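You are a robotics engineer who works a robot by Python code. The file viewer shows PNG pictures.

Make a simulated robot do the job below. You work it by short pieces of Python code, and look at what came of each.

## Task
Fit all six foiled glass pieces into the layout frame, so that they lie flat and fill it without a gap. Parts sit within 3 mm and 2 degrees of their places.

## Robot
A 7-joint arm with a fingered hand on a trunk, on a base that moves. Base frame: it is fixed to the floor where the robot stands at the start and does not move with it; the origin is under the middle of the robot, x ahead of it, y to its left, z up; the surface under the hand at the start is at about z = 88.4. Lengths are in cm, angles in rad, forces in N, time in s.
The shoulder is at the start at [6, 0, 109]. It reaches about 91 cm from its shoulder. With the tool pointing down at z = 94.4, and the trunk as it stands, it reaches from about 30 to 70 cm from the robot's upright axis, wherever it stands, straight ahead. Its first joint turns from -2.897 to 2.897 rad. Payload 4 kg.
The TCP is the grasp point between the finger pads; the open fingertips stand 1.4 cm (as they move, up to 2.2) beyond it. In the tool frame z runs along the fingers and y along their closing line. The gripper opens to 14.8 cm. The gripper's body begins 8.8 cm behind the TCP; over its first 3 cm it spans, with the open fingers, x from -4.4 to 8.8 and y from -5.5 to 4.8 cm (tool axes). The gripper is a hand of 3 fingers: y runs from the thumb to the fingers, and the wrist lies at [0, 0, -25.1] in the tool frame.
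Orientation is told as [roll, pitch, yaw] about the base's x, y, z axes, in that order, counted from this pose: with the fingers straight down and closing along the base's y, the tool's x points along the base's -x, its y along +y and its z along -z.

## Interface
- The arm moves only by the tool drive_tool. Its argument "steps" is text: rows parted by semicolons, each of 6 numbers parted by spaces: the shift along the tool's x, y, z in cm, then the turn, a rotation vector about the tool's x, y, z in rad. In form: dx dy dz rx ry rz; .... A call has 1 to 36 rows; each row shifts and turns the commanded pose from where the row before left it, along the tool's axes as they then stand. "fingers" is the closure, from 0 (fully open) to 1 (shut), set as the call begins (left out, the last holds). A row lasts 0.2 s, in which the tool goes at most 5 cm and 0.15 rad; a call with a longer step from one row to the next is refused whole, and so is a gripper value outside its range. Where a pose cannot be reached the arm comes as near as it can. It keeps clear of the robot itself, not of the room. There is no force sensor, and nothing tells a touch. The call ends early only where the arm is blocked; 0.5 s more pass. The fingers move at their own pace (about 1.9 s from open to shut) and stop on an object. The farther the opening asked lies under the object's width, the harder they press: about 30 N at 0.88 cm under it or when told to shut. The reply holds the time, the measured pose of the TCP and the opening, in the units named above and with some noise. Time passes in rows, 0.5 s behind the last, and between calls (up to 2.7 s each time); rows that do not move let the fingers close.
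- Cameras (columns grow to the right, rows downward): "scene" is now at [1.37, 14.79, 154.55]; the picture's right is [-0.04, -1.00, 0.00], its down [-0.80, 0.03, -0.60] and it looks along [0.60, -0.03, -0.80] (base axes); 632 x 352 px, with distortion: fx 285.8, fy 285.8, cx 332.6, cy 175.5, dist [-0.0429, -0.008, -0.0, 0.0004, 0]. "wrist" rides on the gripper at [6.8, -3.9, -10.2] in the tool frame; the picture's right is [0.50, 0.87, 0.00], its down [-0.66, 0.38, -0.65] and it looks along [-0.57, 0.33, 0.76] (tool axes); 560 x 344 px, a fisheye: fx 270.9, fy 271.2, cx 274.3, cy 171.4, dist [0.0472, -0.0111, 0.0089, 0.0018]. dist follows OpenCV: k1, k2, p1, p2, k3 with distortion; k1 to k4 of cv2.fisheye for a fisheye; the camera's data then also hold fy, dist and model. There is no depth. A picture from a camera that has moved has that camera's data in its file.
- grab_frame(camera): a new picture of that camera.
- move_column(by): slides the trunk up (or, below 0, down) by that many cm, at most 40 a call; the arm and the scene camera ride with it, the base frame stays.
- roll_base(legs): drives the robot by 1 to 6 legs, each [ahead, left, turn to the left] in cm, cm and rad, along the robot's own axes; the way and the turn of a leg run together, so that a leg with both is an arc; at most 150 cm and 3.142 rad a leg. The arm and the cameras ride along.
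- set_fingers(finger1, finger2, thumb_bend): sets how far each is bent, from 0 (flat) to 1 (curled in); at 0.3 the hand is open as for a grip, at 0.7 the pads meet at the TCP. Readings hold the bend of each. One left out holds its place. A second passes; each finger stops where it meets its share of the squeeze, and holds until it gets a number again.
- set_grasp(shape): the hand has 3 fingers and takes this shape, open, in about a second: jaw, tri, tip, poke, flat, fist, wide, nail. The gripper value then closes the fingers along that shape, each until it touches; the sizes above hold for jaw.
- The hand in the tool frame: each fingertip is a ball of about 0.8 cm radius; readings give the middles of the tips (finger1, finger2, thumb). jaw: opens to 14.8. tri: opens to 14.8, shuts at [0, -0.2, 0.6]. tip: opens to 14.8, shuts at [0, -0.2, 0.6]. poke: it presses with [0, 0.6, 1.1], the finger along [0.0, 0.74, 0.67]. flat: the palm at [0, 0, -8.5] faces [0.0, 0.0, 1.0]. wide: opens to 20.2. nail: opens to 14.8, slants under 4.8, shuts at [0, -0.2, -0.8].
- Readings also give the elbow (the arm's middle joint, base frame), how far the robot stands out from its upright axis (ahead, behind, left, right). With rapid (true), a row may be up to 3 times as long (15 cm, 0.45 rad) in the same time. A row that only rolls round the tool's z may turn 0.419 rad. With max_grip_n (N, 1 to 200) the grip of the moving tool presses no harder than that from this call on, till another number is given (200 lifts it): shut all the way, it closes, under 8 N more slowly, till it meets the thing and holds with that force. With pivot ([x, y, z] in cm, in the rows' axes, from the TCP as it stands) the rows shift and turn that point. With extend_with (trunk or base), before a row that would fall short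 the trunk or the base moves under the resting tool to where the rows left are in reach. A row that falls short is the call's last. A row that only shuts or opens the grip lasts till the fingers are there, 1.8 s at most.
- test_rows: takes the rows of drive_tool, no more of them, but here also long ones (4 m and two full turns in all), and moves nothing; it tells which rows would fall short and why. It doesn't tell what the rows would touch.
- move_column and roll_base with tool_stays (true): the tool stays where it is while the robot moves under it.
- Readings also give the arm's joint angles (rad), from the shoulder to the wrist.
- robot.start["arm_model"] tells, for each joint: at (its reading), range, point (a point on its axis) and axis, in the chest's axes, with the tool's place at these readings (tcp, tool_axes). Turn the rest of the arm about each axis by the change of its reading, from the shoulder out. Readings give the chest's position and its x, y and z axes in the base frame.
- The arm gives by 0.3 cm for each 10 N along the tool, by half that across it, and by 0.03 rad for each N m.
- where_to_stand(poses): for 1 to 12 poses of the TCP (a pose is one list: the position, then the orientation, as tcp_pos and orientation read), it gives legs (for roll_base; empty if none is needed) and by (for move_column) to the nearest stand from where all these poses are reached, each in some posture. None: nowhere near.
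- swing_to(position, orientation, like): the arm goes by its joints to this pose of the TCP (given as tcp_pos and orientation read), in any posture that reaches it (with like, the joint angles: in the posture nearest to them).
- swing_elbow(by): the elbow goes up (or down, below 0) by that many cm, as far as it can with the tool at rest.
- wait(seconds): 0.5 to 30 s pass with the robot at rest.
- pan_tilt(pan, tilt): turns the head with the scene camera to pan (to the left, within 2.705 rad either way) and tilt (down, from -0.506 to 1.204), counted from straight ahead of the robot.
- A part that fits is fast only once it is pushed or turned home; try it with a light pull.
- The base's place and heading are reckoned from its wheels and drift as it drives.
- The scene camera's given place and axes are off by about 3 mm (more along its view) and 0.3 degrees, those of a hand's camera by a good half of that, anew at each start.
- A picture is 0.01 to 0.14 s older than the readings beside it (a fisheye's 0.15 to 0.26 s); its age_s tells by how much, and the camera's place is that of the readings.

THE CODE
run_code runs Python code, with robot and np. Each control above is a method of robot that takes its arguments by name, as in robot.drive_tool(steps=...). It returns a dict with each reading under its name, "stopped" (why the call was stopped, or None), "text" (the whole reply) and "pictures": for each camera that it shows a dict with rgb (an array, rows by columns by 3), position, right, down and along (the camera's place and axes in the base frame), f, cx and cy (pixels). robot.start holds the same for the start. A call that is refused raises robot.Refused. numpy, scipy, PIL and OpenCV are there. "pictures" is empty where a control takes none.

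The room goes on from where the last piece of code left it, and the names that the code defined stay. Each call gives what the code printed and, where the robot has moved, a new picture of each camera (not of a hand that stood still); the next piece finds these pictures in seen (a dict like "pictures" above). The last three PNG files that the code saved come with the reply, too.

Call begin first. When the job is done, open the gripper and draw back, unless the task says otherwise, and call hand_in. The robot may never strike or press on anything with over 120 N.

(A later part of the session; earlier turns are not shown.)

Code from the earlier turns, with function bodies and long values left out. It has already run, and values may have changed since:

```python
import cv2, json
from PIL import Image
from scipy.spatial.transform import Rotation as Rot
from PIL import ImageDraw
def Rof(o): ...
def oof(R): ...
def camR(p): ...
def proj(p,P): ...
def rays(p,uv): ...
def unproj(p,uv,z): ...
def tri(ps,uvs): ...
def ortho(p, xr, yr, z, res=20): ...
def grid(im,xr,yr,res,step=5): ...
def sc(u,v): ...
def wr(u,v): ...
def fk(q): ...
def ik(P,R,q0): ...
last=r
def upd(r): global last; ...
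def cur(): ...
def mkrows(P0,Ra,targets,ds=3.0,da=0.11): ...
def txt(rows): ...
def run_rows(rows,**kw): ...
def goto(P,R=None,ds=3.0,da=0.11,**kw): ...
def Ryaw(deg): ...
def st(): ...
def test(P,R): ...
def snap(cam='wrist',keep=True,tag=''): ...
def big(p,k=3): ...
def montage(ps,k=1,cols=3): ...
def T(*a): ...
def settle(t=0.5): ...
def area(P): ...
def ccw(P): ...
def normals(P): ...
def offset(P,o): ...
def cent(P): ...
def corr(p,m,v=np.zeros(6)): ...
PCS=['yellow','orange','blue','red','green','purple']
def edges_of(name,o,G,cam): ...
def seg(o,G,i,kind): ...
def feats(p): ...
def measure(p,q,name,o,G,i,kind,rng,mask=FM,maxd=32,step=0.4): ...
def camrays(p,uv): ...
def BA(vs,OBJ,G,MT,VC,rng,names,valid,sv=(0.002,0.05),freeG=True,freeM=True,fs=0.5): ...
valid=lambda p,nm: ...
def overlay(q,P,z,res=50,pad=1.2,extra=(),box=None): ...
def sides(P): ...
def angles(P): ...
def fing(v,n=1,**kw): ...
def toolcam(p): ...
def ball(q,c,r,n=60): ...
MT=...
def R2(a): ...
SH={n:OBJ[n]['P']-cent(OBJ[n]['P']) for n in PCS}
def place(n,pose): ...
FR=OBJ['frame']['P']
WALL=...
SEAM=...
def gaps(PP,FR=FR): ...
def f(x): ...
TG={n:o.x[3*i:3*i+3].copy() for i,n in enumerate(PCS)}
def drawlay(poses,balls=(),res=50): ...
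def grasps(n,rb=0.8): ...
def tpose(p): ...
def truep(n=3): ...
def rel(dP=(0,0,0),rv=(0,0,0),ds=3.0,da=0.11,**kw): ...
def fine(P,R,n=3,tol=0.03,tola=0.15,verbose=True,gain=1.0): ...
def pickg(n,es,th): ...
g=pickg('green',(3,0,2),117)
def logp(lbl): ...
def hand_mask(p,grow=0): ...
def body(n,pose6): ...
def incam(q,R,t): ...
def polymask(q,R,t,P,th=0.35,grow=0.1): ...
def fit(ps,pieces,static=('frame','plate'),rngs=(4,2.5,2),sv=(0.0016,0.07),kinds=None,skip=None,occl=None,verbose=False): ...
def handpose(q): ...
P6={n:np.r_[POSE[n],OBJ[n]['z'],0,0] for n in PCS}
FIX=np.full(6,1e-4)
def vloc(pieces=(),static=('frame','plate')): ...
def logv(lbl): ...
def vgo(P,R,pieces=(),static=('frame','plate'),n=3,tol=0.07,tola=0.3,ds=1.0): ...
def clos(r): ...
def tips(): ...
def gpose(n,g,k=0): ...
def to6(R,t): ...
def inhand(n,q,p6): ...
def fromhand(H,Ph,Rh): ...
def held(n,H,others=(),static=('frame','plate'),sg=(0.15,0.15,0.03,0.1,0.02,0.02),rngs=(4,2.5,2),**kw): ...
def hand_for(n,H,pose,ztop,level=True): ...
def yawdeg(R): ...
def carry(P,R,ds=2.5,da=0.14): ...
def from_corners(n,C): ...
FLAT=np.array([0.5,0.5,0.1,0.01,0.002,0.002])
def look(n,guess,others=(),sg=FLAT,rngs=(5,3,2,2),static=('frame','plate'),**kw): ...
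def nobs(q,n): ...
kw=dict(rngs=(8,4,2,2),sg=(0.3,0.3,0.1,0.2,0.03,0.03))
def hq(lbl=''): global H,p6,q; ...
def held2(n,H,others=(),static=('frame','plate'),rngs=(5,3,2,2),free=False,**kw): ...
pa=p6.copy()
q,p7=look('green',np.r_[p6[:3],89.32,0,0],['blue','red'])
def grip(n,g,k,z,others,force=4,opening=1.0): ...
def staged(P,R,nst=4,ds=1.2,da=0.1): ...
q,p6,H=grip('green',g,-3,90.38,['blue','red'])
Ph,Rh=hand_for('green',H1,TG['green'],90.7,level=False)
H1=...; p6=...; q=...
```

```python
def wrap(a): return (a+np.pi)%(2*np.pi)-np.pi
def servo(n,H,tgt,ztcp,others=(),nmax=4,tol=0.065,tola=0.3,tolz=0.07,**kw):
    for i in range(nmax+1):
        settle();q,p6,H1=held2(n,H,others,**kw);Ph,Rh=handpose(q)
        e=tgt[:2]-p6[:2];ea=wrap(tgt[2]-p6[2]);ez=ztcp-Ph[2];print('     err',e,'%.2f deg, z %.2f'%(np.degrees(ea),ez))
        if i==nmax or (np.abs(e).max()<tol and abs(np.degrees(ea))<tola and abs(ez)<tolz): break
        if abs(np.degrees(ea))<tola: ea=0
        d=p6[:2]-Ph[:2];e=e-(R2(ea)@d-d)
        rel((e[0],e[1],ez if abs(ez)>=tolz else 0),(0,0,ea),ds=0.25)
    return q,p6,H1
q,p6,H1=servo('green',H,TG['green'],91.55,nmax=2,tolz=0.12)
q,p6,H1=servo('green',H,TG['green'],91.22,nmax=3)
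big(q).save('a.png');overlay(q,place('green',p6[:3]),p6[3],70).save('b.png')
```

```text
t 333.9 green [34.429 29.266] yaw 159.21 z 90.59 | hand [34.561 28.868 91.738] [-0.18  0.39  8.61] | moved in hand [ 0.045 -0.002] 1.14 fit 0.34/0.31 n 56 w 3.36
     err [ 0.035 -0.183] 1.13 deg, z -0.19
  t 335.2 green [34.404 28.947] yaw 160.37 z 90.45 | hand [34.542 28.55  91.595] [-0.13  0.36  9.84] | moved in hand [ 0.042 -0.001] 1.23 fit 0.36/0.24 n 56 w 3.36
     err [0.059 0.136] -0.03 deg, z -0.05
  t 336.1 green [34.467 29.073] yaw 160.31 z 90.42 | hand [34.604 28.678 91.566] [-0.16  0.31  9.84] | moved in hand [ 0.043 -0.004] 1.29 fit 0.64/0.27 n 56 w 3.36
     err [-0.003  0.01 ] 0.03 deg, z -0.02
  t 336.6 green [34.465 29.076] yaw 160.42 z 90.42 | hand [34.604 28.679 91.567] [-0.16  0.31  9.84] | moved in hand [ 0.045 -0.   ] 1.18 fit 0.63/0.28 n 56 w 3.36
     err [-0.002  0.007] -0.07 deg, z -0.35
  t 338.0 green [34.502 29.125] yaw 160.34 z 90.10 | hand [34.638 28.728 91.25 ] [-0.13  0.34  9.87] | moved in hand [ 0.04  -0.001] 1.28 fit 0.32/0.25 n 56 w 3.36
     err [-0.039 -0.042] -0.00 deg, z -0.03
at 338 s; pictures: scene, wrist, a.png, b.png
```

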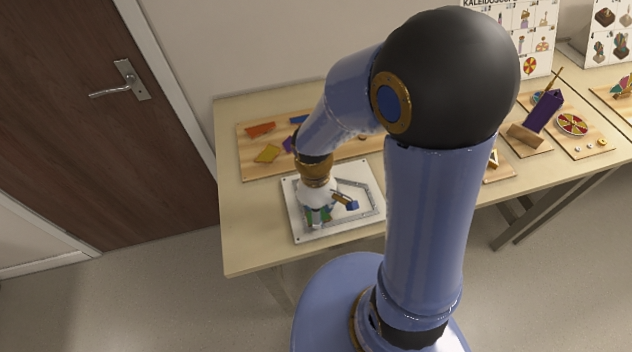

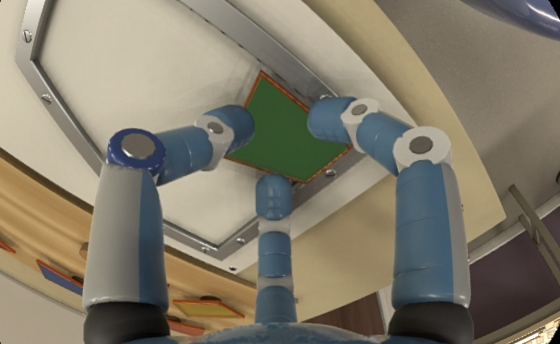

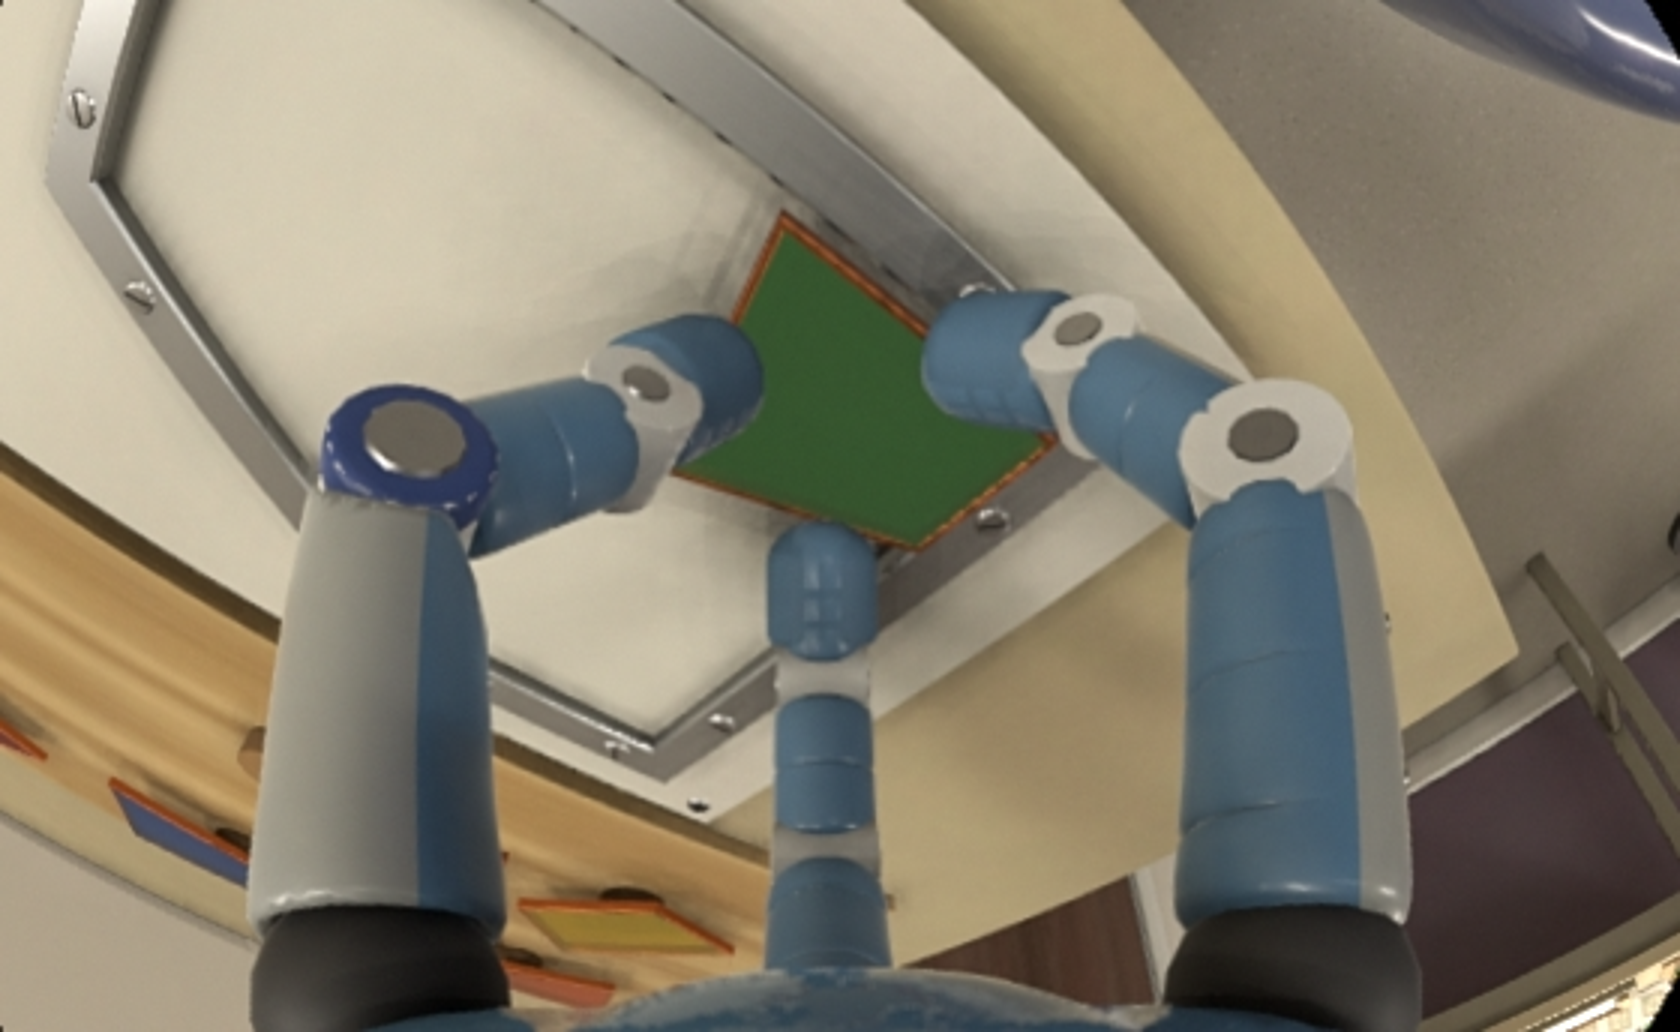

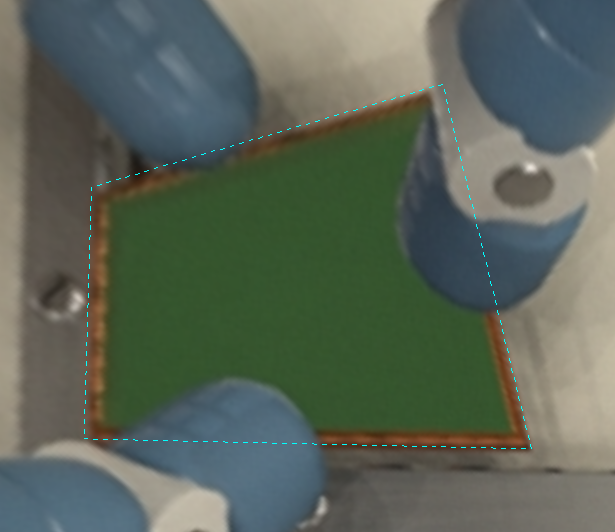

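```python
ZIN=89.64
def survey(names,poses,sg=None,verbose=False,rngs=(5,3,2,2)):
    ps=[]
    for x,y,z,yaw in poses:
        carry([x,y,z],Ryaw(yaw),ds=3);settle(0.7);ps.append(snap(keep=False))
    sg=np.array([0.4,0.4,0.08,0.15,0.04,0.04]) if sg is None else sg
    qs,pp,m=fit(ps,{n:(P6[n],sg) for n in names},rngs=rngs,verbose=verbose,skip=skipin(names))
    report(pp);print('fit',round(m,2))
    return qs,pp
def skipin(names):
    # in the frame the outlines border on rails or other pieces: use the colour edge there
    def sk(nm,i,kind,q):
        if nm in PCS and nm in INF and kind=='bot': return True
        if nm in PCS and nm in INF and kind=='top':
            for a,ia,b,ib in SEAM:
                if (nm,i)==(a,ia) and b in INF or (nm,i)==(b,ib) and a in INF: return True
            return any(w[0]==nm and w[1]==i for w in WALL) and nm!='orange'
        if nm=='frame' and kind=='fin' and len(INF)>0: return any(w[0] in INF and w[2]==i for w in WALL)
        return False
    return sk
def report(pp):
    for n,p in pp.items(): print('  %-7s off'%n,(p[:2]-TG[n][:2]).round(2),'%.2f deg'%np.degrees(wrap(p[2]-TG[n][2])),'z %.2f'%p[3],'tilt',np.degrees(p[4:]).round(1))
    for k,v in gaps({n:place(n,p[:3]) for n,p in pp.items() if n in INF}): print('     ',k,np.round(v,2))
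def topview(q,pp=None,res=60,z=None):
    xr=(30,48);yr=(13,34);I=Image.fromarray(ortho(q,xr,yr,z or ZIN,res));d=ImageDraw.Draw(I)
    for n,p in (pp or {}).items():
        for x,y in place(n,p[:3]):
            u,v=(yr[1]-y)*res,(xr[1]-x)*res;d.ellipse([u-2,v-2,u+2,v+2],fill=(0,255,255))
    return I
fing(clos(3.5),2);settle()
big(snap(keep=False)).save('a.png')
rel((0,0,3),ds=1);fing(0.0,2)
INF=['green'];P6['green']=np.r_[TG['green'],ZIN,0,0]
qs,pp=survey(INF,[(36,28,94.5,0),(36,28,94.5,-120)],verbose=True)
montage([topview(q,pp,45) for q in qs],cols=2).save('b.png')
```

```text
0 frame 1 fin 4 med 0.81 mad 0.03
    0 frame 1 fout 4 med -0.30 mad 0.05
    0 frame 2 fin 11 med -0.82 mad 0.08
    0 frame 2 fout 9 med 0.49 mad 0.03
    0 frame 3 fin 7 med -1.00 mad 0.09
    0 frame 3 fout 9 med 0.34 mad 0.02
    0 frame 4 fout 19 med 0.17 mad 0.07
    0 plate 0 pl 7 med 0.22 mad 0.01
    0 plate 1 pl 12 med -0.14 mad 0.09
    0 plate 2 pl 13 med 0.35 mad 0.06
    0 plate 3 pl 21 med -0.12 mad 0.04
    0 green 0 in 17 med 0.00 mad 0.03
    0 green 0 top 18 med 0.07 mad 0.05
    0 green 1 in 10 med -0.06 mad 0.03
    0 green 2 in 21 med -0.02 mad 0.04
    0 green 3 in 17 med -0.03 mad 0.03
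    1 frame 0 fout 22 med -0.04 mad 0.07
    1 frame 1 fin 4 med 0.33 mad 0.06
    1 frame 2 fin 16 med 0.08 mad 0.10
    1 frame 2 fout 15 med 0.08 mad 0.17
    1 frame 3 fin 4 med -0.63 mad 0.05
    1 plate 0 pl 23 med 0.02 mad 0.07
    1 plate 2 pl 7 med -0.26 mad 0.07
    1 green 0 in 17 med 0.02 mad 0.02
    1 green 1 in 10 med -0.06 mad 0.03
    1 green 2 in 21 med 0.06 mad 0.09
    1 green 3 in 17 med -0.18 mad 0.03
    1 green 3 top 15 med 0.48 mad 0.18
  green   off [0.02 0.07] 0.96 deg z 89.67 tilt [-0.1 -0.4]
      ('green', 'wall0') [0.11 0.23]
      ('green', 'wall4') [0.03 0.07]
fit 0.13
at 348 s; pictures: scene, wrist, a.png, b.png
```

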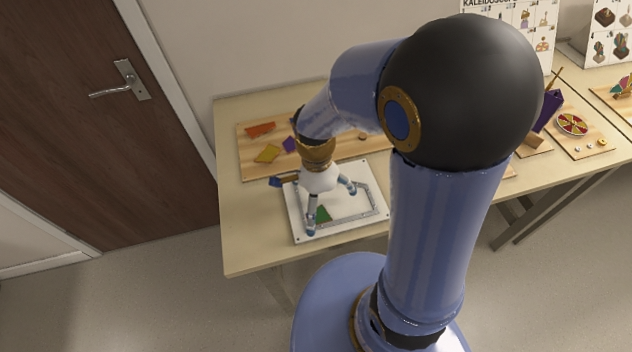

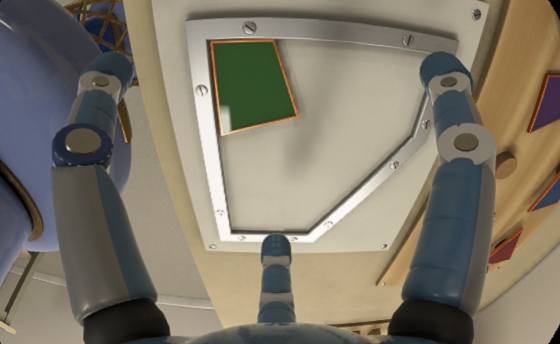

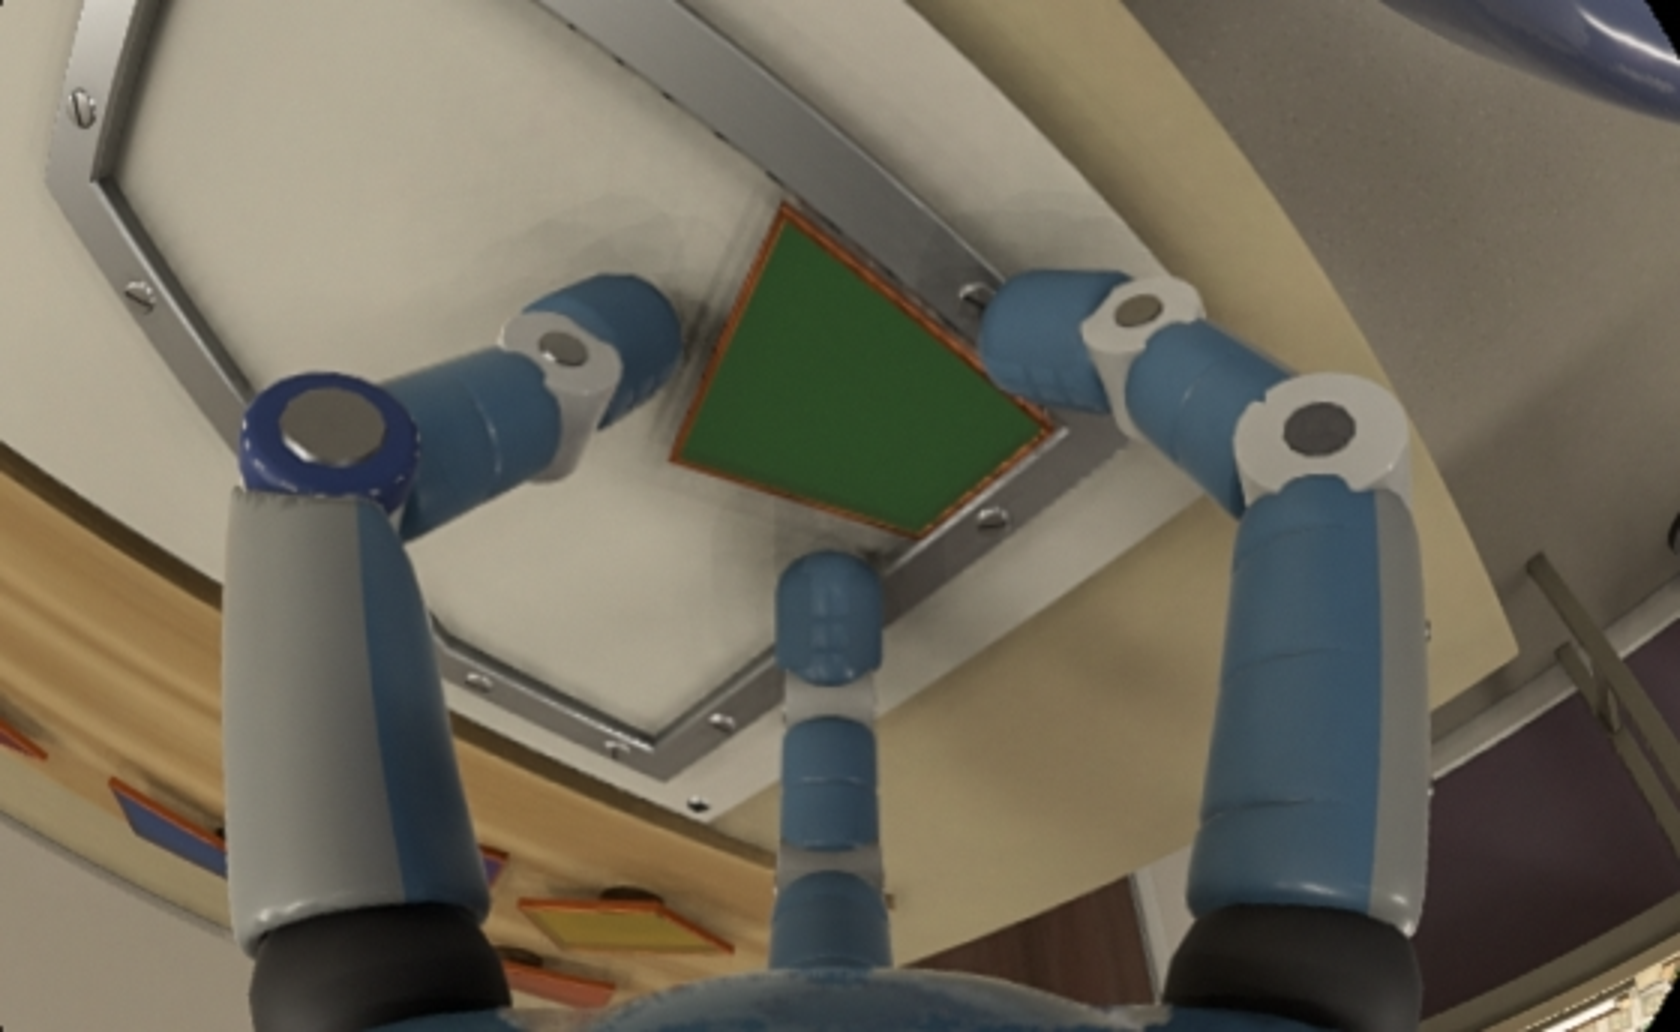

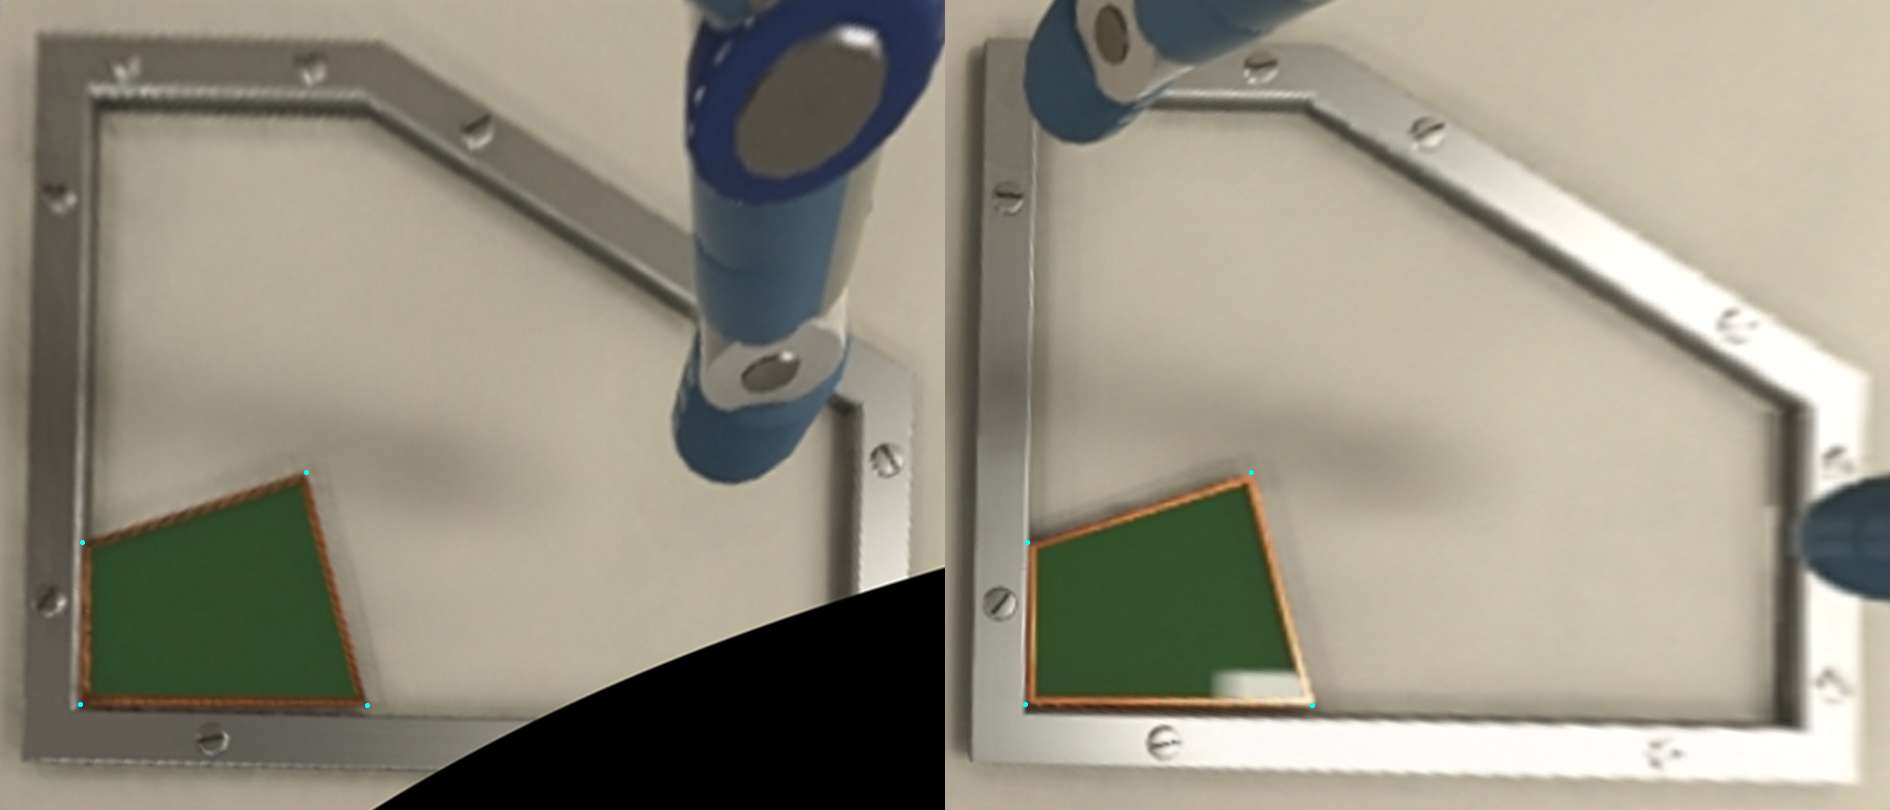

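```python
for n in pp: P6[n]=np.r_[pp[n][:3],ZIN+0.02,0,0]
ZIN=89.66
FAZ={'finger1':150,'finger2':30,'thumb':-90};FIX_={'finger1':0,'finger2':1,'thumb':2}
def near_yaw(y,ref=-80):
    return (y-ref+180)%360-180+ref
def clear(b,skipn=None):
    """horizontal room of a fingertip's middle b to the rails and the laid pieces"""
    d=[min(np.dot(FR[k]-b,normals(FR)[k]) for k in range(5))]
    for n in INF:
        if n!=skipn: d.append(-cv2.pointPolygonTest(place(n,P6[n][:3]).astype(np.float32),(float(b[0]),float(b[1])),True))
    return min(d)
def push(n,edge,t,finger='thumb',dirn=None,r=1.6,stand=1.0,zt=90.78,maxd=1.1,az=None,dry=False,over=2):
    P=place(n,P6[n][:3]);nn=normals(P)[edge];A=P[edge];B=P[(edge+1)%len(P)];C=A+(B-A)*t
    d=-nn if dirn is None else np.array([np.cos(np.radians(dirn)),np.sin(np.radians(dirn))])
    az=np.degrees(np.arctan2(d[1],d[0])) if az is None else az
    u=np.array([np.cos(np.radians(az)),np.sin(np.radians(az))])
    yaw=near_yaw(az-FAZ[finger]);b0=C+0.5*nn-d*(stand-0.5);c=b0-u*r
    room=[[round(clear(c+d*s+r*np.array([np.cos(a),np.sin(a)]),n if k==0 else None),2) for k,a in enumerate(np.radians(az+np.array([0,120,240])))] for s in (0,0.8)]
    print('yaw',yaw,'start',c,'room',room)
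    if dry: return
    if cur()[0][2]<92.2: rel((0,0,92.6-cur()[0][2]),ds=1)
    fing(clos(r),2);carry([c[0],c[1],92.3],Ryaw(yaw));oth=[m for m in INF if m!=n]
    def lk():
        settle();p=snap(keep=False);dd={n:(P6[n],FLAT)};dd.update({m:(P6[m],FIX) for m in oth})
        qs,pp,m=fit([p],dd,skip=skipin(INF));return qs[0],pp[n],handpose(qs[0])[0]
    q,p6,Ph=lk();rel(np.r_[c,91.3]-Ph,ds=0.5);q,p6,Ph=lk();rel(np.r_[c,zt]-Ph,ds=0.25)
    q,p6,Ph=lk();tips();p0=p6.copy();prev=p6.copy();moved=False;still=0;s=0
    T_=np.array(last['fingertips'])[FIX_[finger]]
    while s<maxd:
        step=0.25 if s==0 and stand>=0.95 else 0.125
        rel(np.r_[d*step,0],ds=0.125);s+=step
        q,p6,Ph=lk();b=Ph[:2]+u*r;Pn=place(n,p6[:3]);dist=np.dot(b-Pn[edge],normals(Pn)[edge])
        mv=np.abs(Pn-place(n,prev[:3])).max();prev=p6.copy()
        print('   s %.2f tip-edge %.2f z %.2f piece off'%(s,dist,Ph[2]),(p6[:2]-TG[n][:2]).round(2),'%.2f deg'%np.degrees(wrap(p6[2]-TG[n][2])),'step %.2f'%mv,'n',sum(nobs(q,n).values()))
        if mv>0.04: moved=True;still=0
        elif moved or dist<0.5: still+=1
        if still>=over or dist<0.3: break
    P6[n][:3]=p6[:3];big(q).save('a.png')
    rel(np.r_[-d*0.5,0],ds=0.25);rel((0,0,2),ds=1)
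push('green',0,0.4,'thumb',dirn=172)
```

```text
yaw -98.0 start [39.437 29.031] room [[np.float64(2.91), 2.56, np.float64(1.81)], [np.float64(2.81), 1.81, np.float64(1.71)]]
w 1.57 bend [0.66, 0.66, 0.66] r [1.532 1.563 1.56 ] z [0.56 0.62 0.67]
   s 0.25 tip-edge 0.80 z 90.74 piece off [-0.01  0.07] 1.04 deg step 0.02 n 34
   s 0.38 tip-edge 0.69 z 90.78 piece off [-0.01  0.05] 0.95 deg step 0.02 n 34
   s 0.50 tip-edge 0.62 z 90.79 piece off [-0.    0.06] 0.83 deg step 0.01 n 34
   s 0.62 tip-edge 0.53 z 90.73 piece off [-0.06  0.05] 0.69 deg step 0.07 n 34
   s 0.75 tip-edge 0.51 z 90.79 piece off [-0.13  0.04] 0.39 deg step 0.08 n 34
   s 0.88 tip-edge 0.47 z 90.74 piece off [-0.18  0.  ] 0.07 deg step 0.06 n 33
   s 1.00 tip-edge 0.34 z 90.75 piece off [-0.16  0.04] -0.05 deg step 0.04 n 34
   s 1.12 tip-edge 0.34 z 90.80 piece off [-0.16  0.03] -0.13 deg step 0.02 n 35
at 366 s; pictures: scene, wrist, a.png
```

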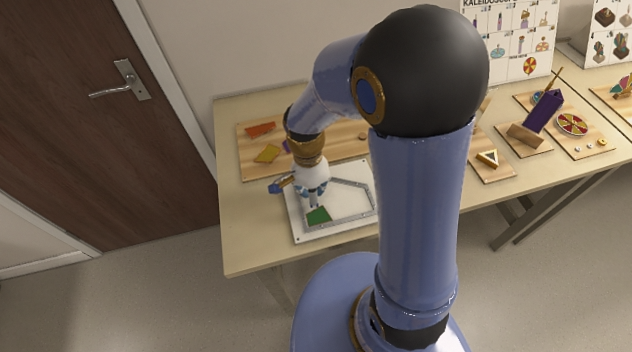

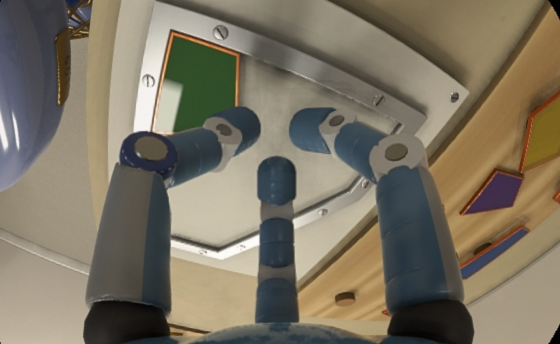

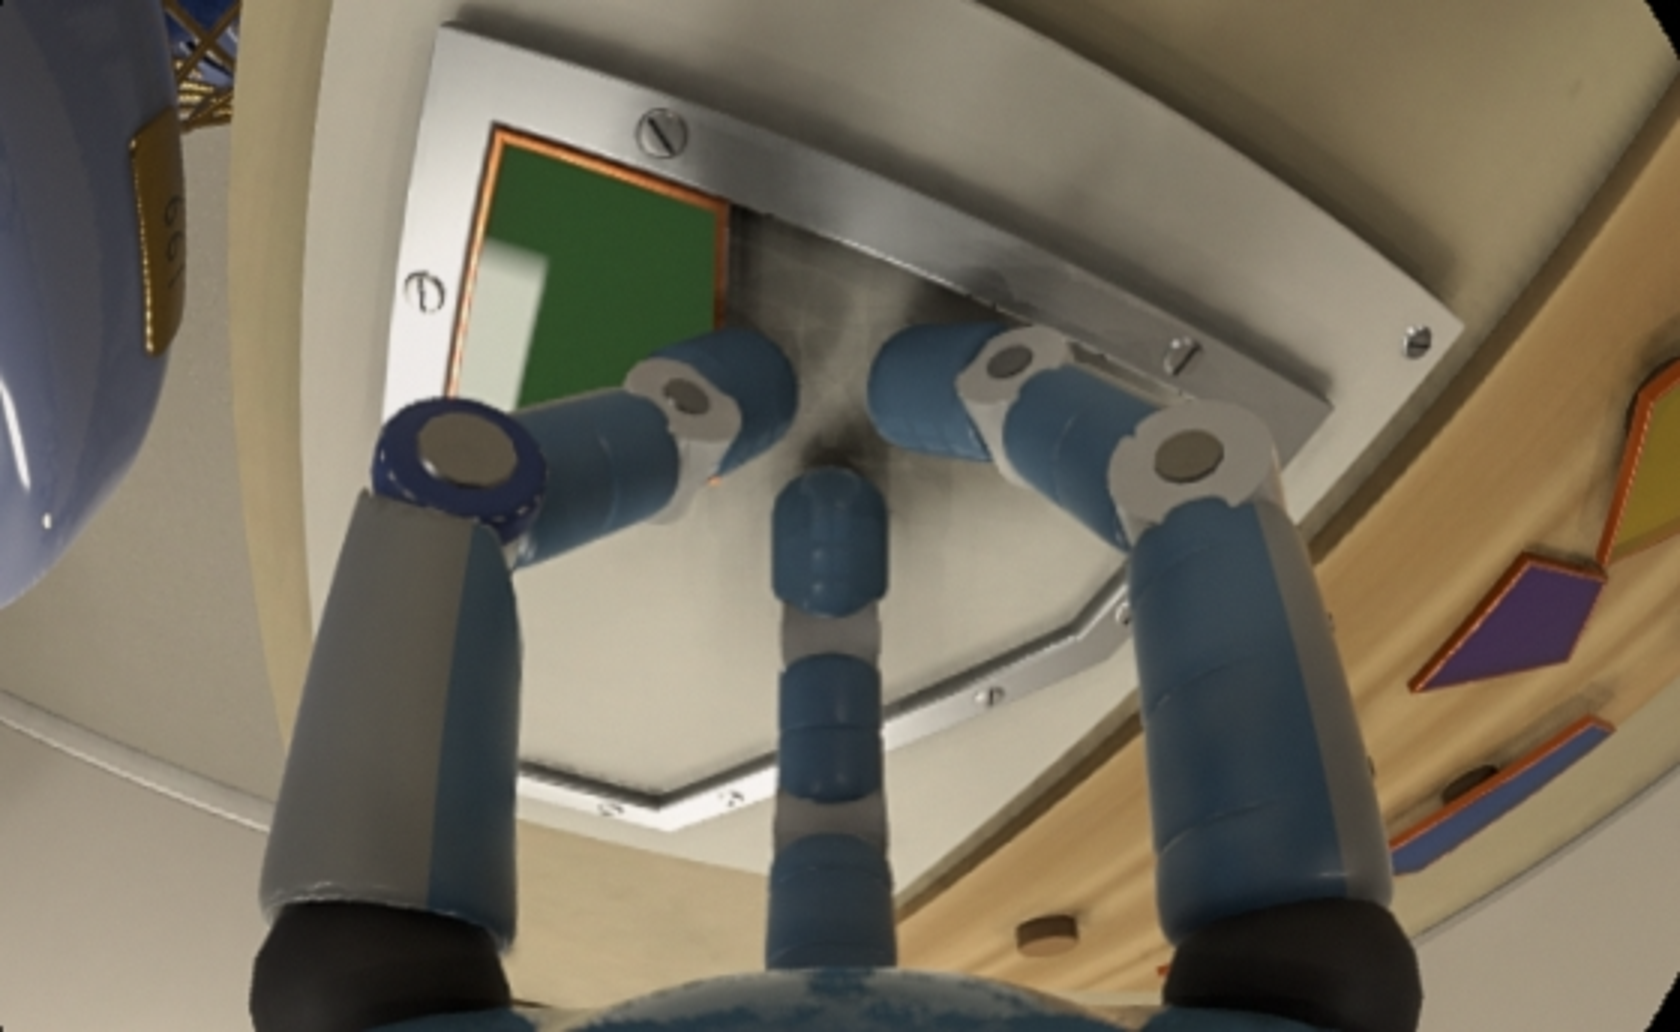

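```python
push('green',3,0.45,'finger1',dirn=98,maxd=0.9)
fing(0.0,2)
qs,pp=survey(INF,[(36,28,94.5,-30),(36,28,94.5,-120)])
for n in pp: P6[n]=np.r_[pp[n][:3],ZIN,0,0]
montage([topview(q,pp,45) for q in qs],cols=2).save('b.png')
```

```text
yaw -52.0 start [34.825 23.83 ] room [[np.float64(2.53), np.float64(1.55), 3.52], [np.float64(2.4), np.float64(1.42), 2.72]]
w 1.59 bend [0.66, 0.66, 0.65] r [1.532 1.563 1.6  ] z [0.56 0.62 0.56]
   s 0.25 tip-edge 0.82 z 90.86 piece off [-0.15  0.03] 0.07 deg step 0.01 n 57
   s 0.38 tip-edge 0.69 z 90.88 piece off [-0.14  0.05] 0.15 deg step 0.02 n 54
   s 0.50 tip-edge 0.54 z 90.82 piece off [-0.17  0.04] 0.11 deg step 0.03 n 51
   s 0.62 tip-edge 0.45 z 90.82 piece off [-0.16  0.07] 0.13 deg step 0.03 n 51
   s 0.75 tip-edge 0.38 z 90.77 piece off [-0.07  0.12] 0.03 deg step 0.10 n 48
   s 0.88 tip-edge 0.26 z 90.84 piece off [-0.09  0.08] 0.06 deg step 0.04 n 48
  green   off [-0.14  0.11] 0.13 deg z 89.67 tilt [ 0.3 -0.1]
      ('green', 'wall0') [0.   0.03]
      ('green', 'wall4') [ 0.01 -0.01]
fit 0.14
at 386 s; pictures: scene, wrist, a.png, b.png
```

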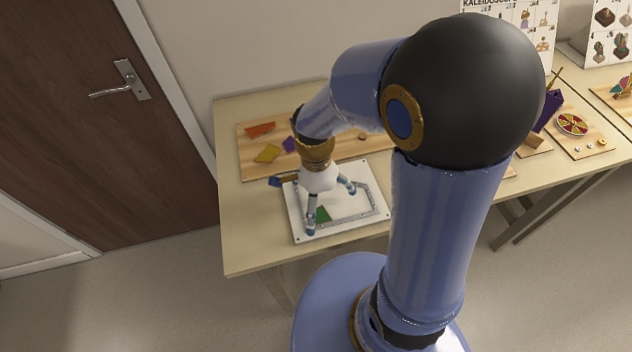

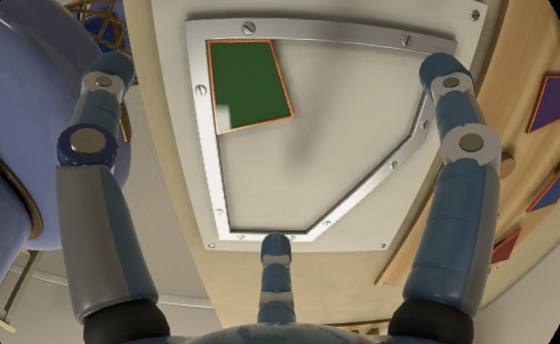

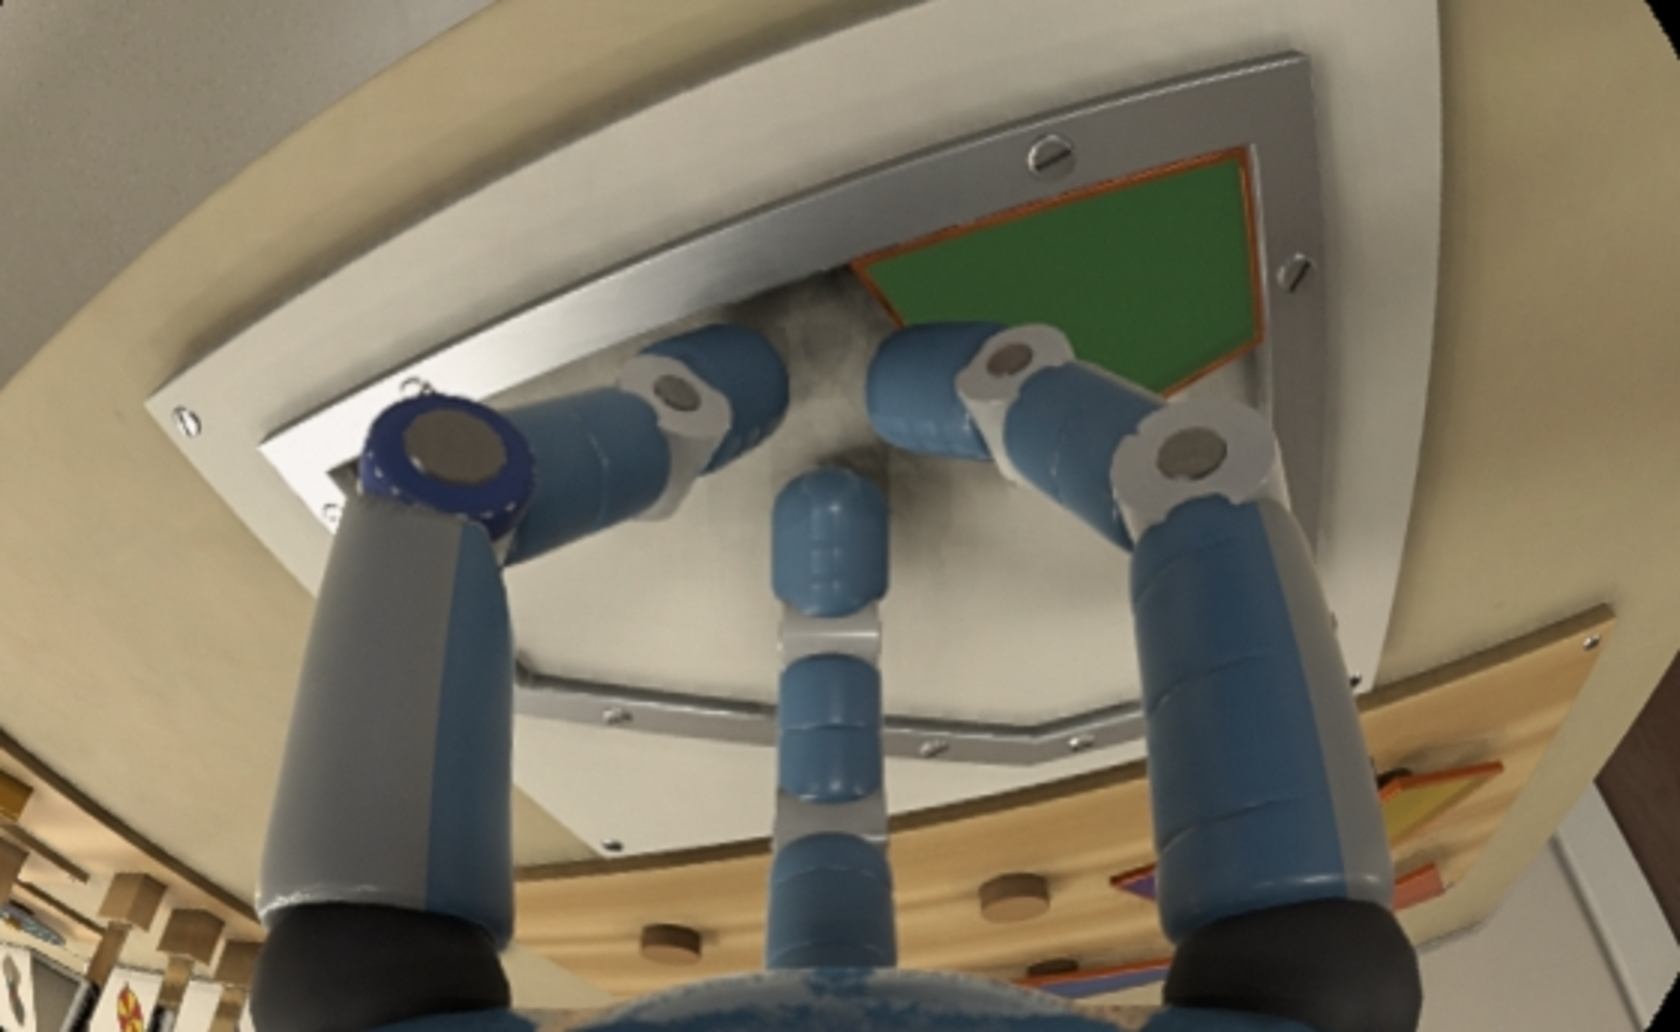

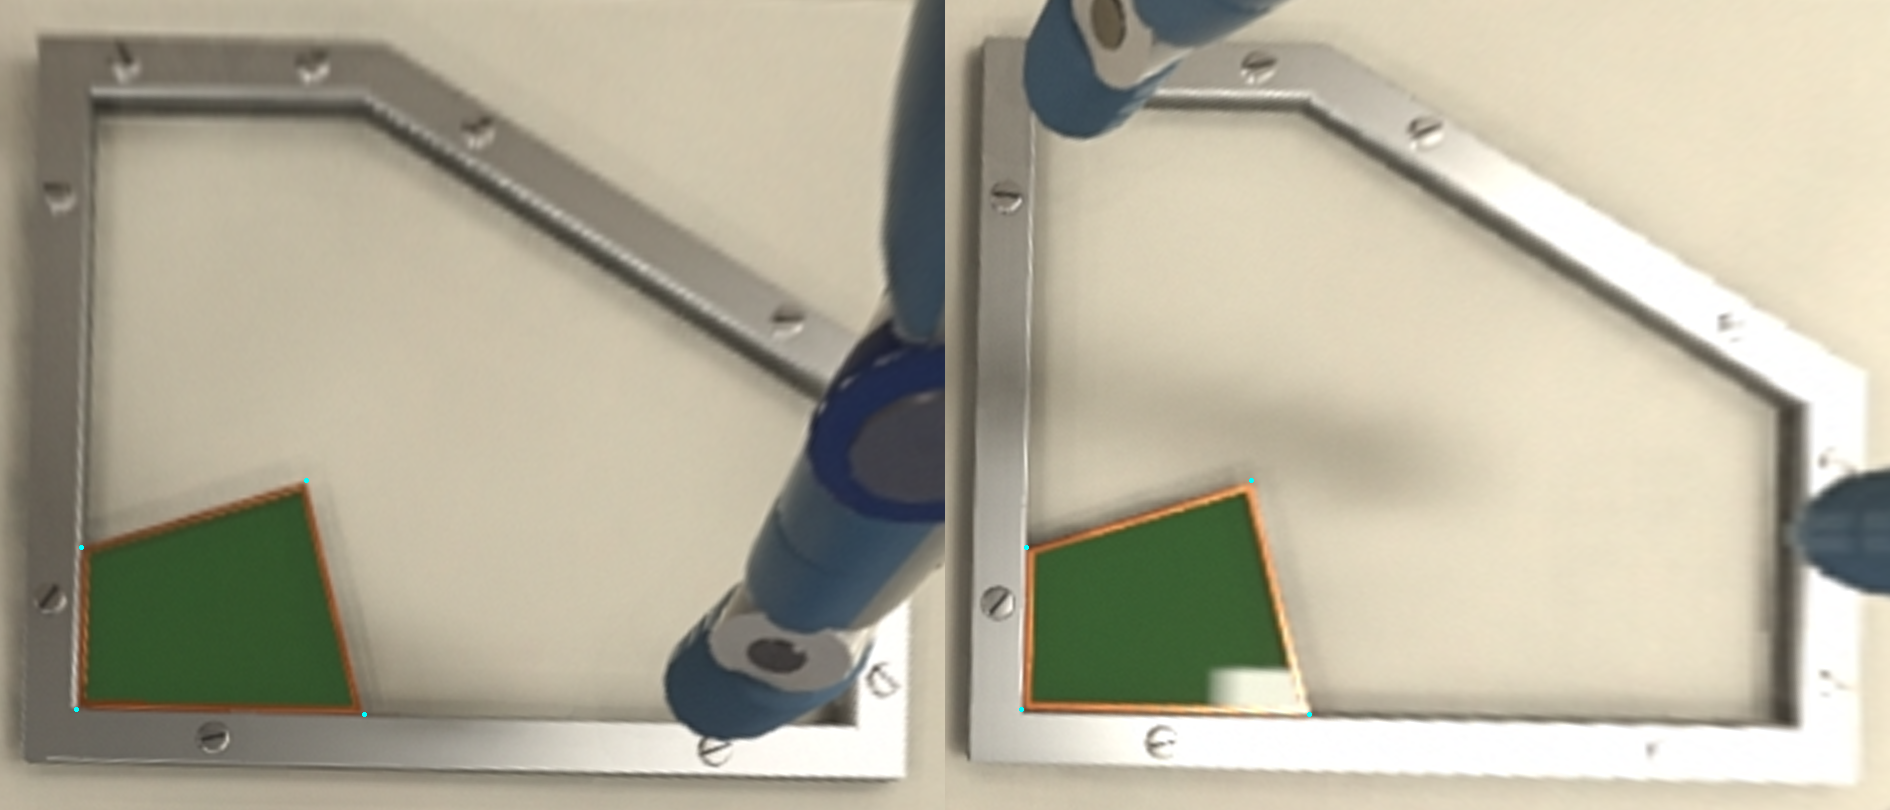

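```python
def grasp_at(n,es,th,rb=0.55):
    P=SH[n];nr=normals(P);L=sides(P);N=len(P);es=list(es)
    U=np.array([[np.cos(a),np.sin(a)] for a in np.radians(th+np.array([0,120,240]))]);cs=(U*nr[es]).sum(1)
    x=np.linalg.solve(np.c_[nr[es],cs],(P[es]*nr[es]).sum(1)+rb);C=x[:2]+x[2]*U-rb*nr[es]
    t=np.array([np.dot(C[k]-P[e],P[(e+1)%N]-P[e])/L[e] for k,e in enumerate(es)])
    return dict(th=th,es=tuple(es),c=x[:2],r=x[2],dev=np.degrees(np.arcsin(nr[es][:,0]*U[:,1]-nr[es][:,1]*U[:,0])),t=t,rest=L[es]-t,bc=np.linalg.solve(np.r_[C.T,np.ones((1,3))],[0,0,1]))
def show(n,es,ths):
    for th in ths:
        g=grasp_at(n,es,th);print(n,es,th,'c',g['c'].round(2),'r %.2f'%g['r'],'dev',g['dev'].round(0),'from start',g['t'].round(1),'to end',g['rest'].round(1),'bary',g['bc'].round(2))
show('blue',(3,1,2),range(15,55,5))
show('orange',(3,0,2),range(85,120,8))
show('purple',(0,2,3),range(40,85,8));show('purple',(1,2,3),range(70,110,8))
show('red',(2,3,0),range(5,40,8));show('red',(2,3,1),range(30,60,8))
show('yellow',(3,0,1),range(5,35,8));show('yellow',(3,1,2),range(65,90,8))
```

```text
blue (3, 1, 2) 15 c [-0.48 -2.72] r 3.26 dev [ 16. -36. -29.] from start [ 2.6 -0.1  1.7] to end [8.  5.3 3.7] bary [ 0.56  0.7  -0.26]
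blue (3, 1, 2) 20 c [-0.34 -2.6 ] r 3.22 dev [ 21. -31. -24.] from start [2.9 0.  2.1] to end [7.7 5.2 3.2] bary [ 0.58  0.66 -0.25]
blue (3, 1, 2) 25 c [-0.21 -2.48] r 3.19 dev [ 26. -26. -19.] from start [3.3 0.2 2.6] to end [7.3 5.1 2.8] bary [ 0.6   0.62 -0.22]
blue (3, 1, 2) 30 c [-0.08 -2.36] r 3.19 dev [ 31. -21. -14.] from start [3.7 0.3 3. ] to end [6.9 5.  2.4] bary [ 0.61  0.58 -0.19]
blue (3, 1, 2) 35 c [ 0.05 -2.24] r 3.22 dev [ 36. -16.  -9.] from start [4.  0.4 3.4] to end [6.6 4.9 2. ] bary [ 0.61  0.55 -0.16]
blue (3, 1, 2) 40 c [ 0.19 -2.12] r 3.27 dev [ 41. -11.  -4.] from start [4.4 0.5 3.8] to end [6.2 4.7 1.5] bary [ 0.6   0.52 -0.12]
blue (3, 1, 2) 45 c [ 0.33 -1.99] r 3.35 dev [46. -6.  1.] from start [4.8 0.6 4.3] to end [5.8 4.6 1.1] bary [ 0.58  0.5  -0.08]
blue (3, 1, 2) 50 c [ 0.48 -1.86] r 3.46 dev [51. -1.  6.] from start [5.2 0.8 4.8] to end [5.4 4.5 0.6] bary [ 0.56  0.48 -0.04]
orange (3, 0, 2) 85 c [-0.08  1.78] r 3.05 dev [-25.   6. -37.] from start [1.4 2.5 5. ] to end [3.7 6.1 4.8] bary [-0.08  0.47  0.6 ]
orange (3, 0, 2) 93 c [-0.22  1.68] r 2.95 dev [-17.  14. -29.] from start [2.  3.  5.3] to end [3.1 5.6 4.5] bary [-0.07  0.5   0.58]
orange (3, 0, 2) 101 c [-0.36  1.57] r 2.92 dev [ -9.  22. -21.] from start [2.6 3.4 5.6] to end [2.6 5.2 4.2] bary [-0.06  0.52  0.55]
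orange (3, 0, 2) 109 c [-0.49  1.47] r 2.93 dev [ -1.  30. -13.] from start [3.1 3.8 5.9] to end [2.  4.8 3.9] bary [-0.04  0.53  0.52]
orange (3, 0, 2) 117 c [-0.63  1.37] r 3.01 dev [ 7. 38. -5.] from start [3.7 4.3 6.2] to end [1.4 4.3 3.6] bary [-0.02  0.53  0.49]
purple (0, 2, 3) 40 c [-0.36  0.4 ] r 3.45 dev [ -1. -31. -18.] from start [3.5 0.3 2.3] to end [0.7 5.4 4.7] bary [0.34 0.21 0.45]
purple (0, 2, 3) 48 c [-0.25  0.47] r 3.35 dev [  7. -23. -10.] from start [3.9 0.7 2.9] to end [0.3 4.9 4. ] bary [0.29 0.24 0.47]
purple (0, 2, 3) 56 c [-0.14  0.53] r 3.32 dev [ 15. -15.  -2.] from start [4.3 1.1 3.5] to end [-0.2  4.5  3.5] bary [0.24 0.28 0.48]
purple (0, 2, 3) 64 c [-0.03  0.6 ] r 3.35 dev [23. -7.  6.] from start [4.8 1.5 4.1] to end [-0.6  4.1  2.9] bary [0.2  0.33 0.47]
purple (0, 2, 3) 72 c [0.08 0.67] r 3.44 dev [31.  1. 14.] from start [5.2 2.  4.7] to end [-1.   3.7  2.2] bary [0.17 0.39 0.44]
purple (0, 2, 3) 80 c [0.2  0.74] r 3.62 dev [39.  9. 22.] from start [5.7 2.4 5.4] to end [-1.5  3.2  1.6] bary [0.16 0.44 0.41]
purple (1, 2, 3) 70 c [-0.12  0.3 ] r 3.18 dev [-30.  -1.  12.] from start [0.3 2.2 4.2] to end [4.3 3.5 2.8] bary [0.26 0.35 0.4 ]
purple (1, 2, 3) 78 c [-0.14  0.13] r 3.15 dev [-22.   7.  20.] from start [0.8 2.8 4.5] to end [3.8 2.9 2.4] bary [0.3  0.34 0.36]
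purple (1, 2, 3) 86 c [-0.15 -0.05] r 3.19 dev [-14.  15.  28.] from start [1.2 3.4 4.8] to end [3.3 2.3 2.1] bary [0.34 0.32 0.33]
purple (1, 2, 3) 94 c [-0.17 -0.24] r 3.29 dev [-6. 23. 36.] from start [1.7 4.  5.2] to end [2.9 1.6 1.8] bary [0.38 0.3  0.32]
purple (1, 2, 3) 102 c [-0.18 -0.44] r 3.47 dev [ 2. 31. 44.] from start [2.2 4.7 5.5] to end [2.4 0.9 1.4] bary [0.42 0.26 0.32]
red (2, 3, 0) 5 c [-0.3  -0.19] r 3.14 dev [-21. -33.  -3.] from start [2.7 3.4 1.9] to end [6.1 4.3 1.5] bary [0.39 0.34 0.27]
red (2, 3, 0) 13 c [-0.25 -0.35] r 3.02 dev [-13. -25.   5.] from start [3.  3.9 2.4] to end [5.8 3.8 0.9] bary [0.4  0.37 0.24]
red (2, 3, 0) 21 c [-0.19 -0.49] r 2.97 dev [ -5. -17.  13.] from start [3.2 4.4 3. ] to end [5.5 3.2 0.4] bary [0.41 0.38 0.2 ]
red (2, 3, 0) 29 c [-0.14 -0.63] r 2.98 dev [ 3. -9. 21.] from start [3.5 5.  3.5] to end [ 5.3  2.7 -0.1] bary [0.44 0.39 0.17]
red (2, 3, 0) 37 c [-0.09 -0.77] r 3.05 dev [11. -1. 29.] from start [3.8 5.5 4. ] to end [ 5.   2.2 -0.6] bary [0.47 0.39 0.14]
red (2, 3, 1) 30 c [-0.13 -0.65] r 2.99 dev [ 4. -8. -8.] from start [ 3.5  5.  -0.2] to end [5.2 2.7 3.8] bary [0.45 0.38 0.17]
red (2, 3, 1) 38 c [-0.09 -0.62] r 2.99 dev [12. -0. -0.] from start [4.  5.4 0.3] to end [4.8 2.3 3.3] bary [0.45 0.36 0.18]
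red (2, 3, 1) 46 c [-0.04 -0.58] r 3.05 dev [20.  8.  8.] from start [4.4 5.8 0.8] to end [4.4 1.9 2.8] bary [0.45 0.35 0.2 ]
red (2, 3, 1) 54 c [ 0.01 -0.54] r 3.17 dev [28. 16. 16.] from start [4.8 6.2 1.3] to end [3.9 1.5 2.3] bary [0.44 0.34 0.22]
yellow (3, 0, 1) 5 c [-0.48  0.77] r 3.50 dev [-41. -33.  18.] from start [1.9 1.3 2.6] to end [5.7 4.  3.1] bary [0.39 0.18 0.43]
yellow (3, 0, 1) 13 c [-0.44  0.4 ] r 3.44 dev [-33. -25.  26.] from start [2.1 2.1 3.3] to end [5.6 3.2 2.4] bary [0.38 0.24 0.38]
yellow (3, 0, 1) 21 c [-0.4   0.03] r 3.44 dev [-25. -17.  34.] from start [2.2 2.8 4. ] to end [5.4 2.4 1.7] bary [0.39 0.3  0.31]
yellow (3, 0, 1) 29 c [-0.36 -0.34] r 3.51 dev [-17.  -9.  42.] from start [2.3 3.6 4.7] to end [5.3 1.6 1. ] bary [0.42 0.34 0.24]
yellow (3, 1, 2) 65 c [ 0.01 -0.66] r 3.51 dev [ 19. -42. -11.] from start [4.  0.5 1.3] to end [3.6 5.2 3.5] bary [0.45 0.29 0.25]
yellow (3, 1, 2) 73 c [ 0.18 -0.49] r 3.45 dev [ 27. -34.  -3.] from start [4.4 0.9 2.1] to end [3.2 4.8 2.7] bary [0.41 0.32 0.27]
yellow (3, 1, 2) 81 c [ 0.35 -0.32] r 3.45 dev [ 35. -26.   5.] from start [4.9 1.3 2.8] to end [2.8 4.4 2. ] bary [0.37 0.36 0.27]
yellow (3, 1, 2) 89 c [ 0.53 -0.14] r 3.52 dev [ 43. -18.  13.] from start [5.3 1.8 3.5] to end [2.4 3.9 1.3] bary [0.33 0.41 0.26]
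at 386 s; pictures: none, as the robot has not moved
```

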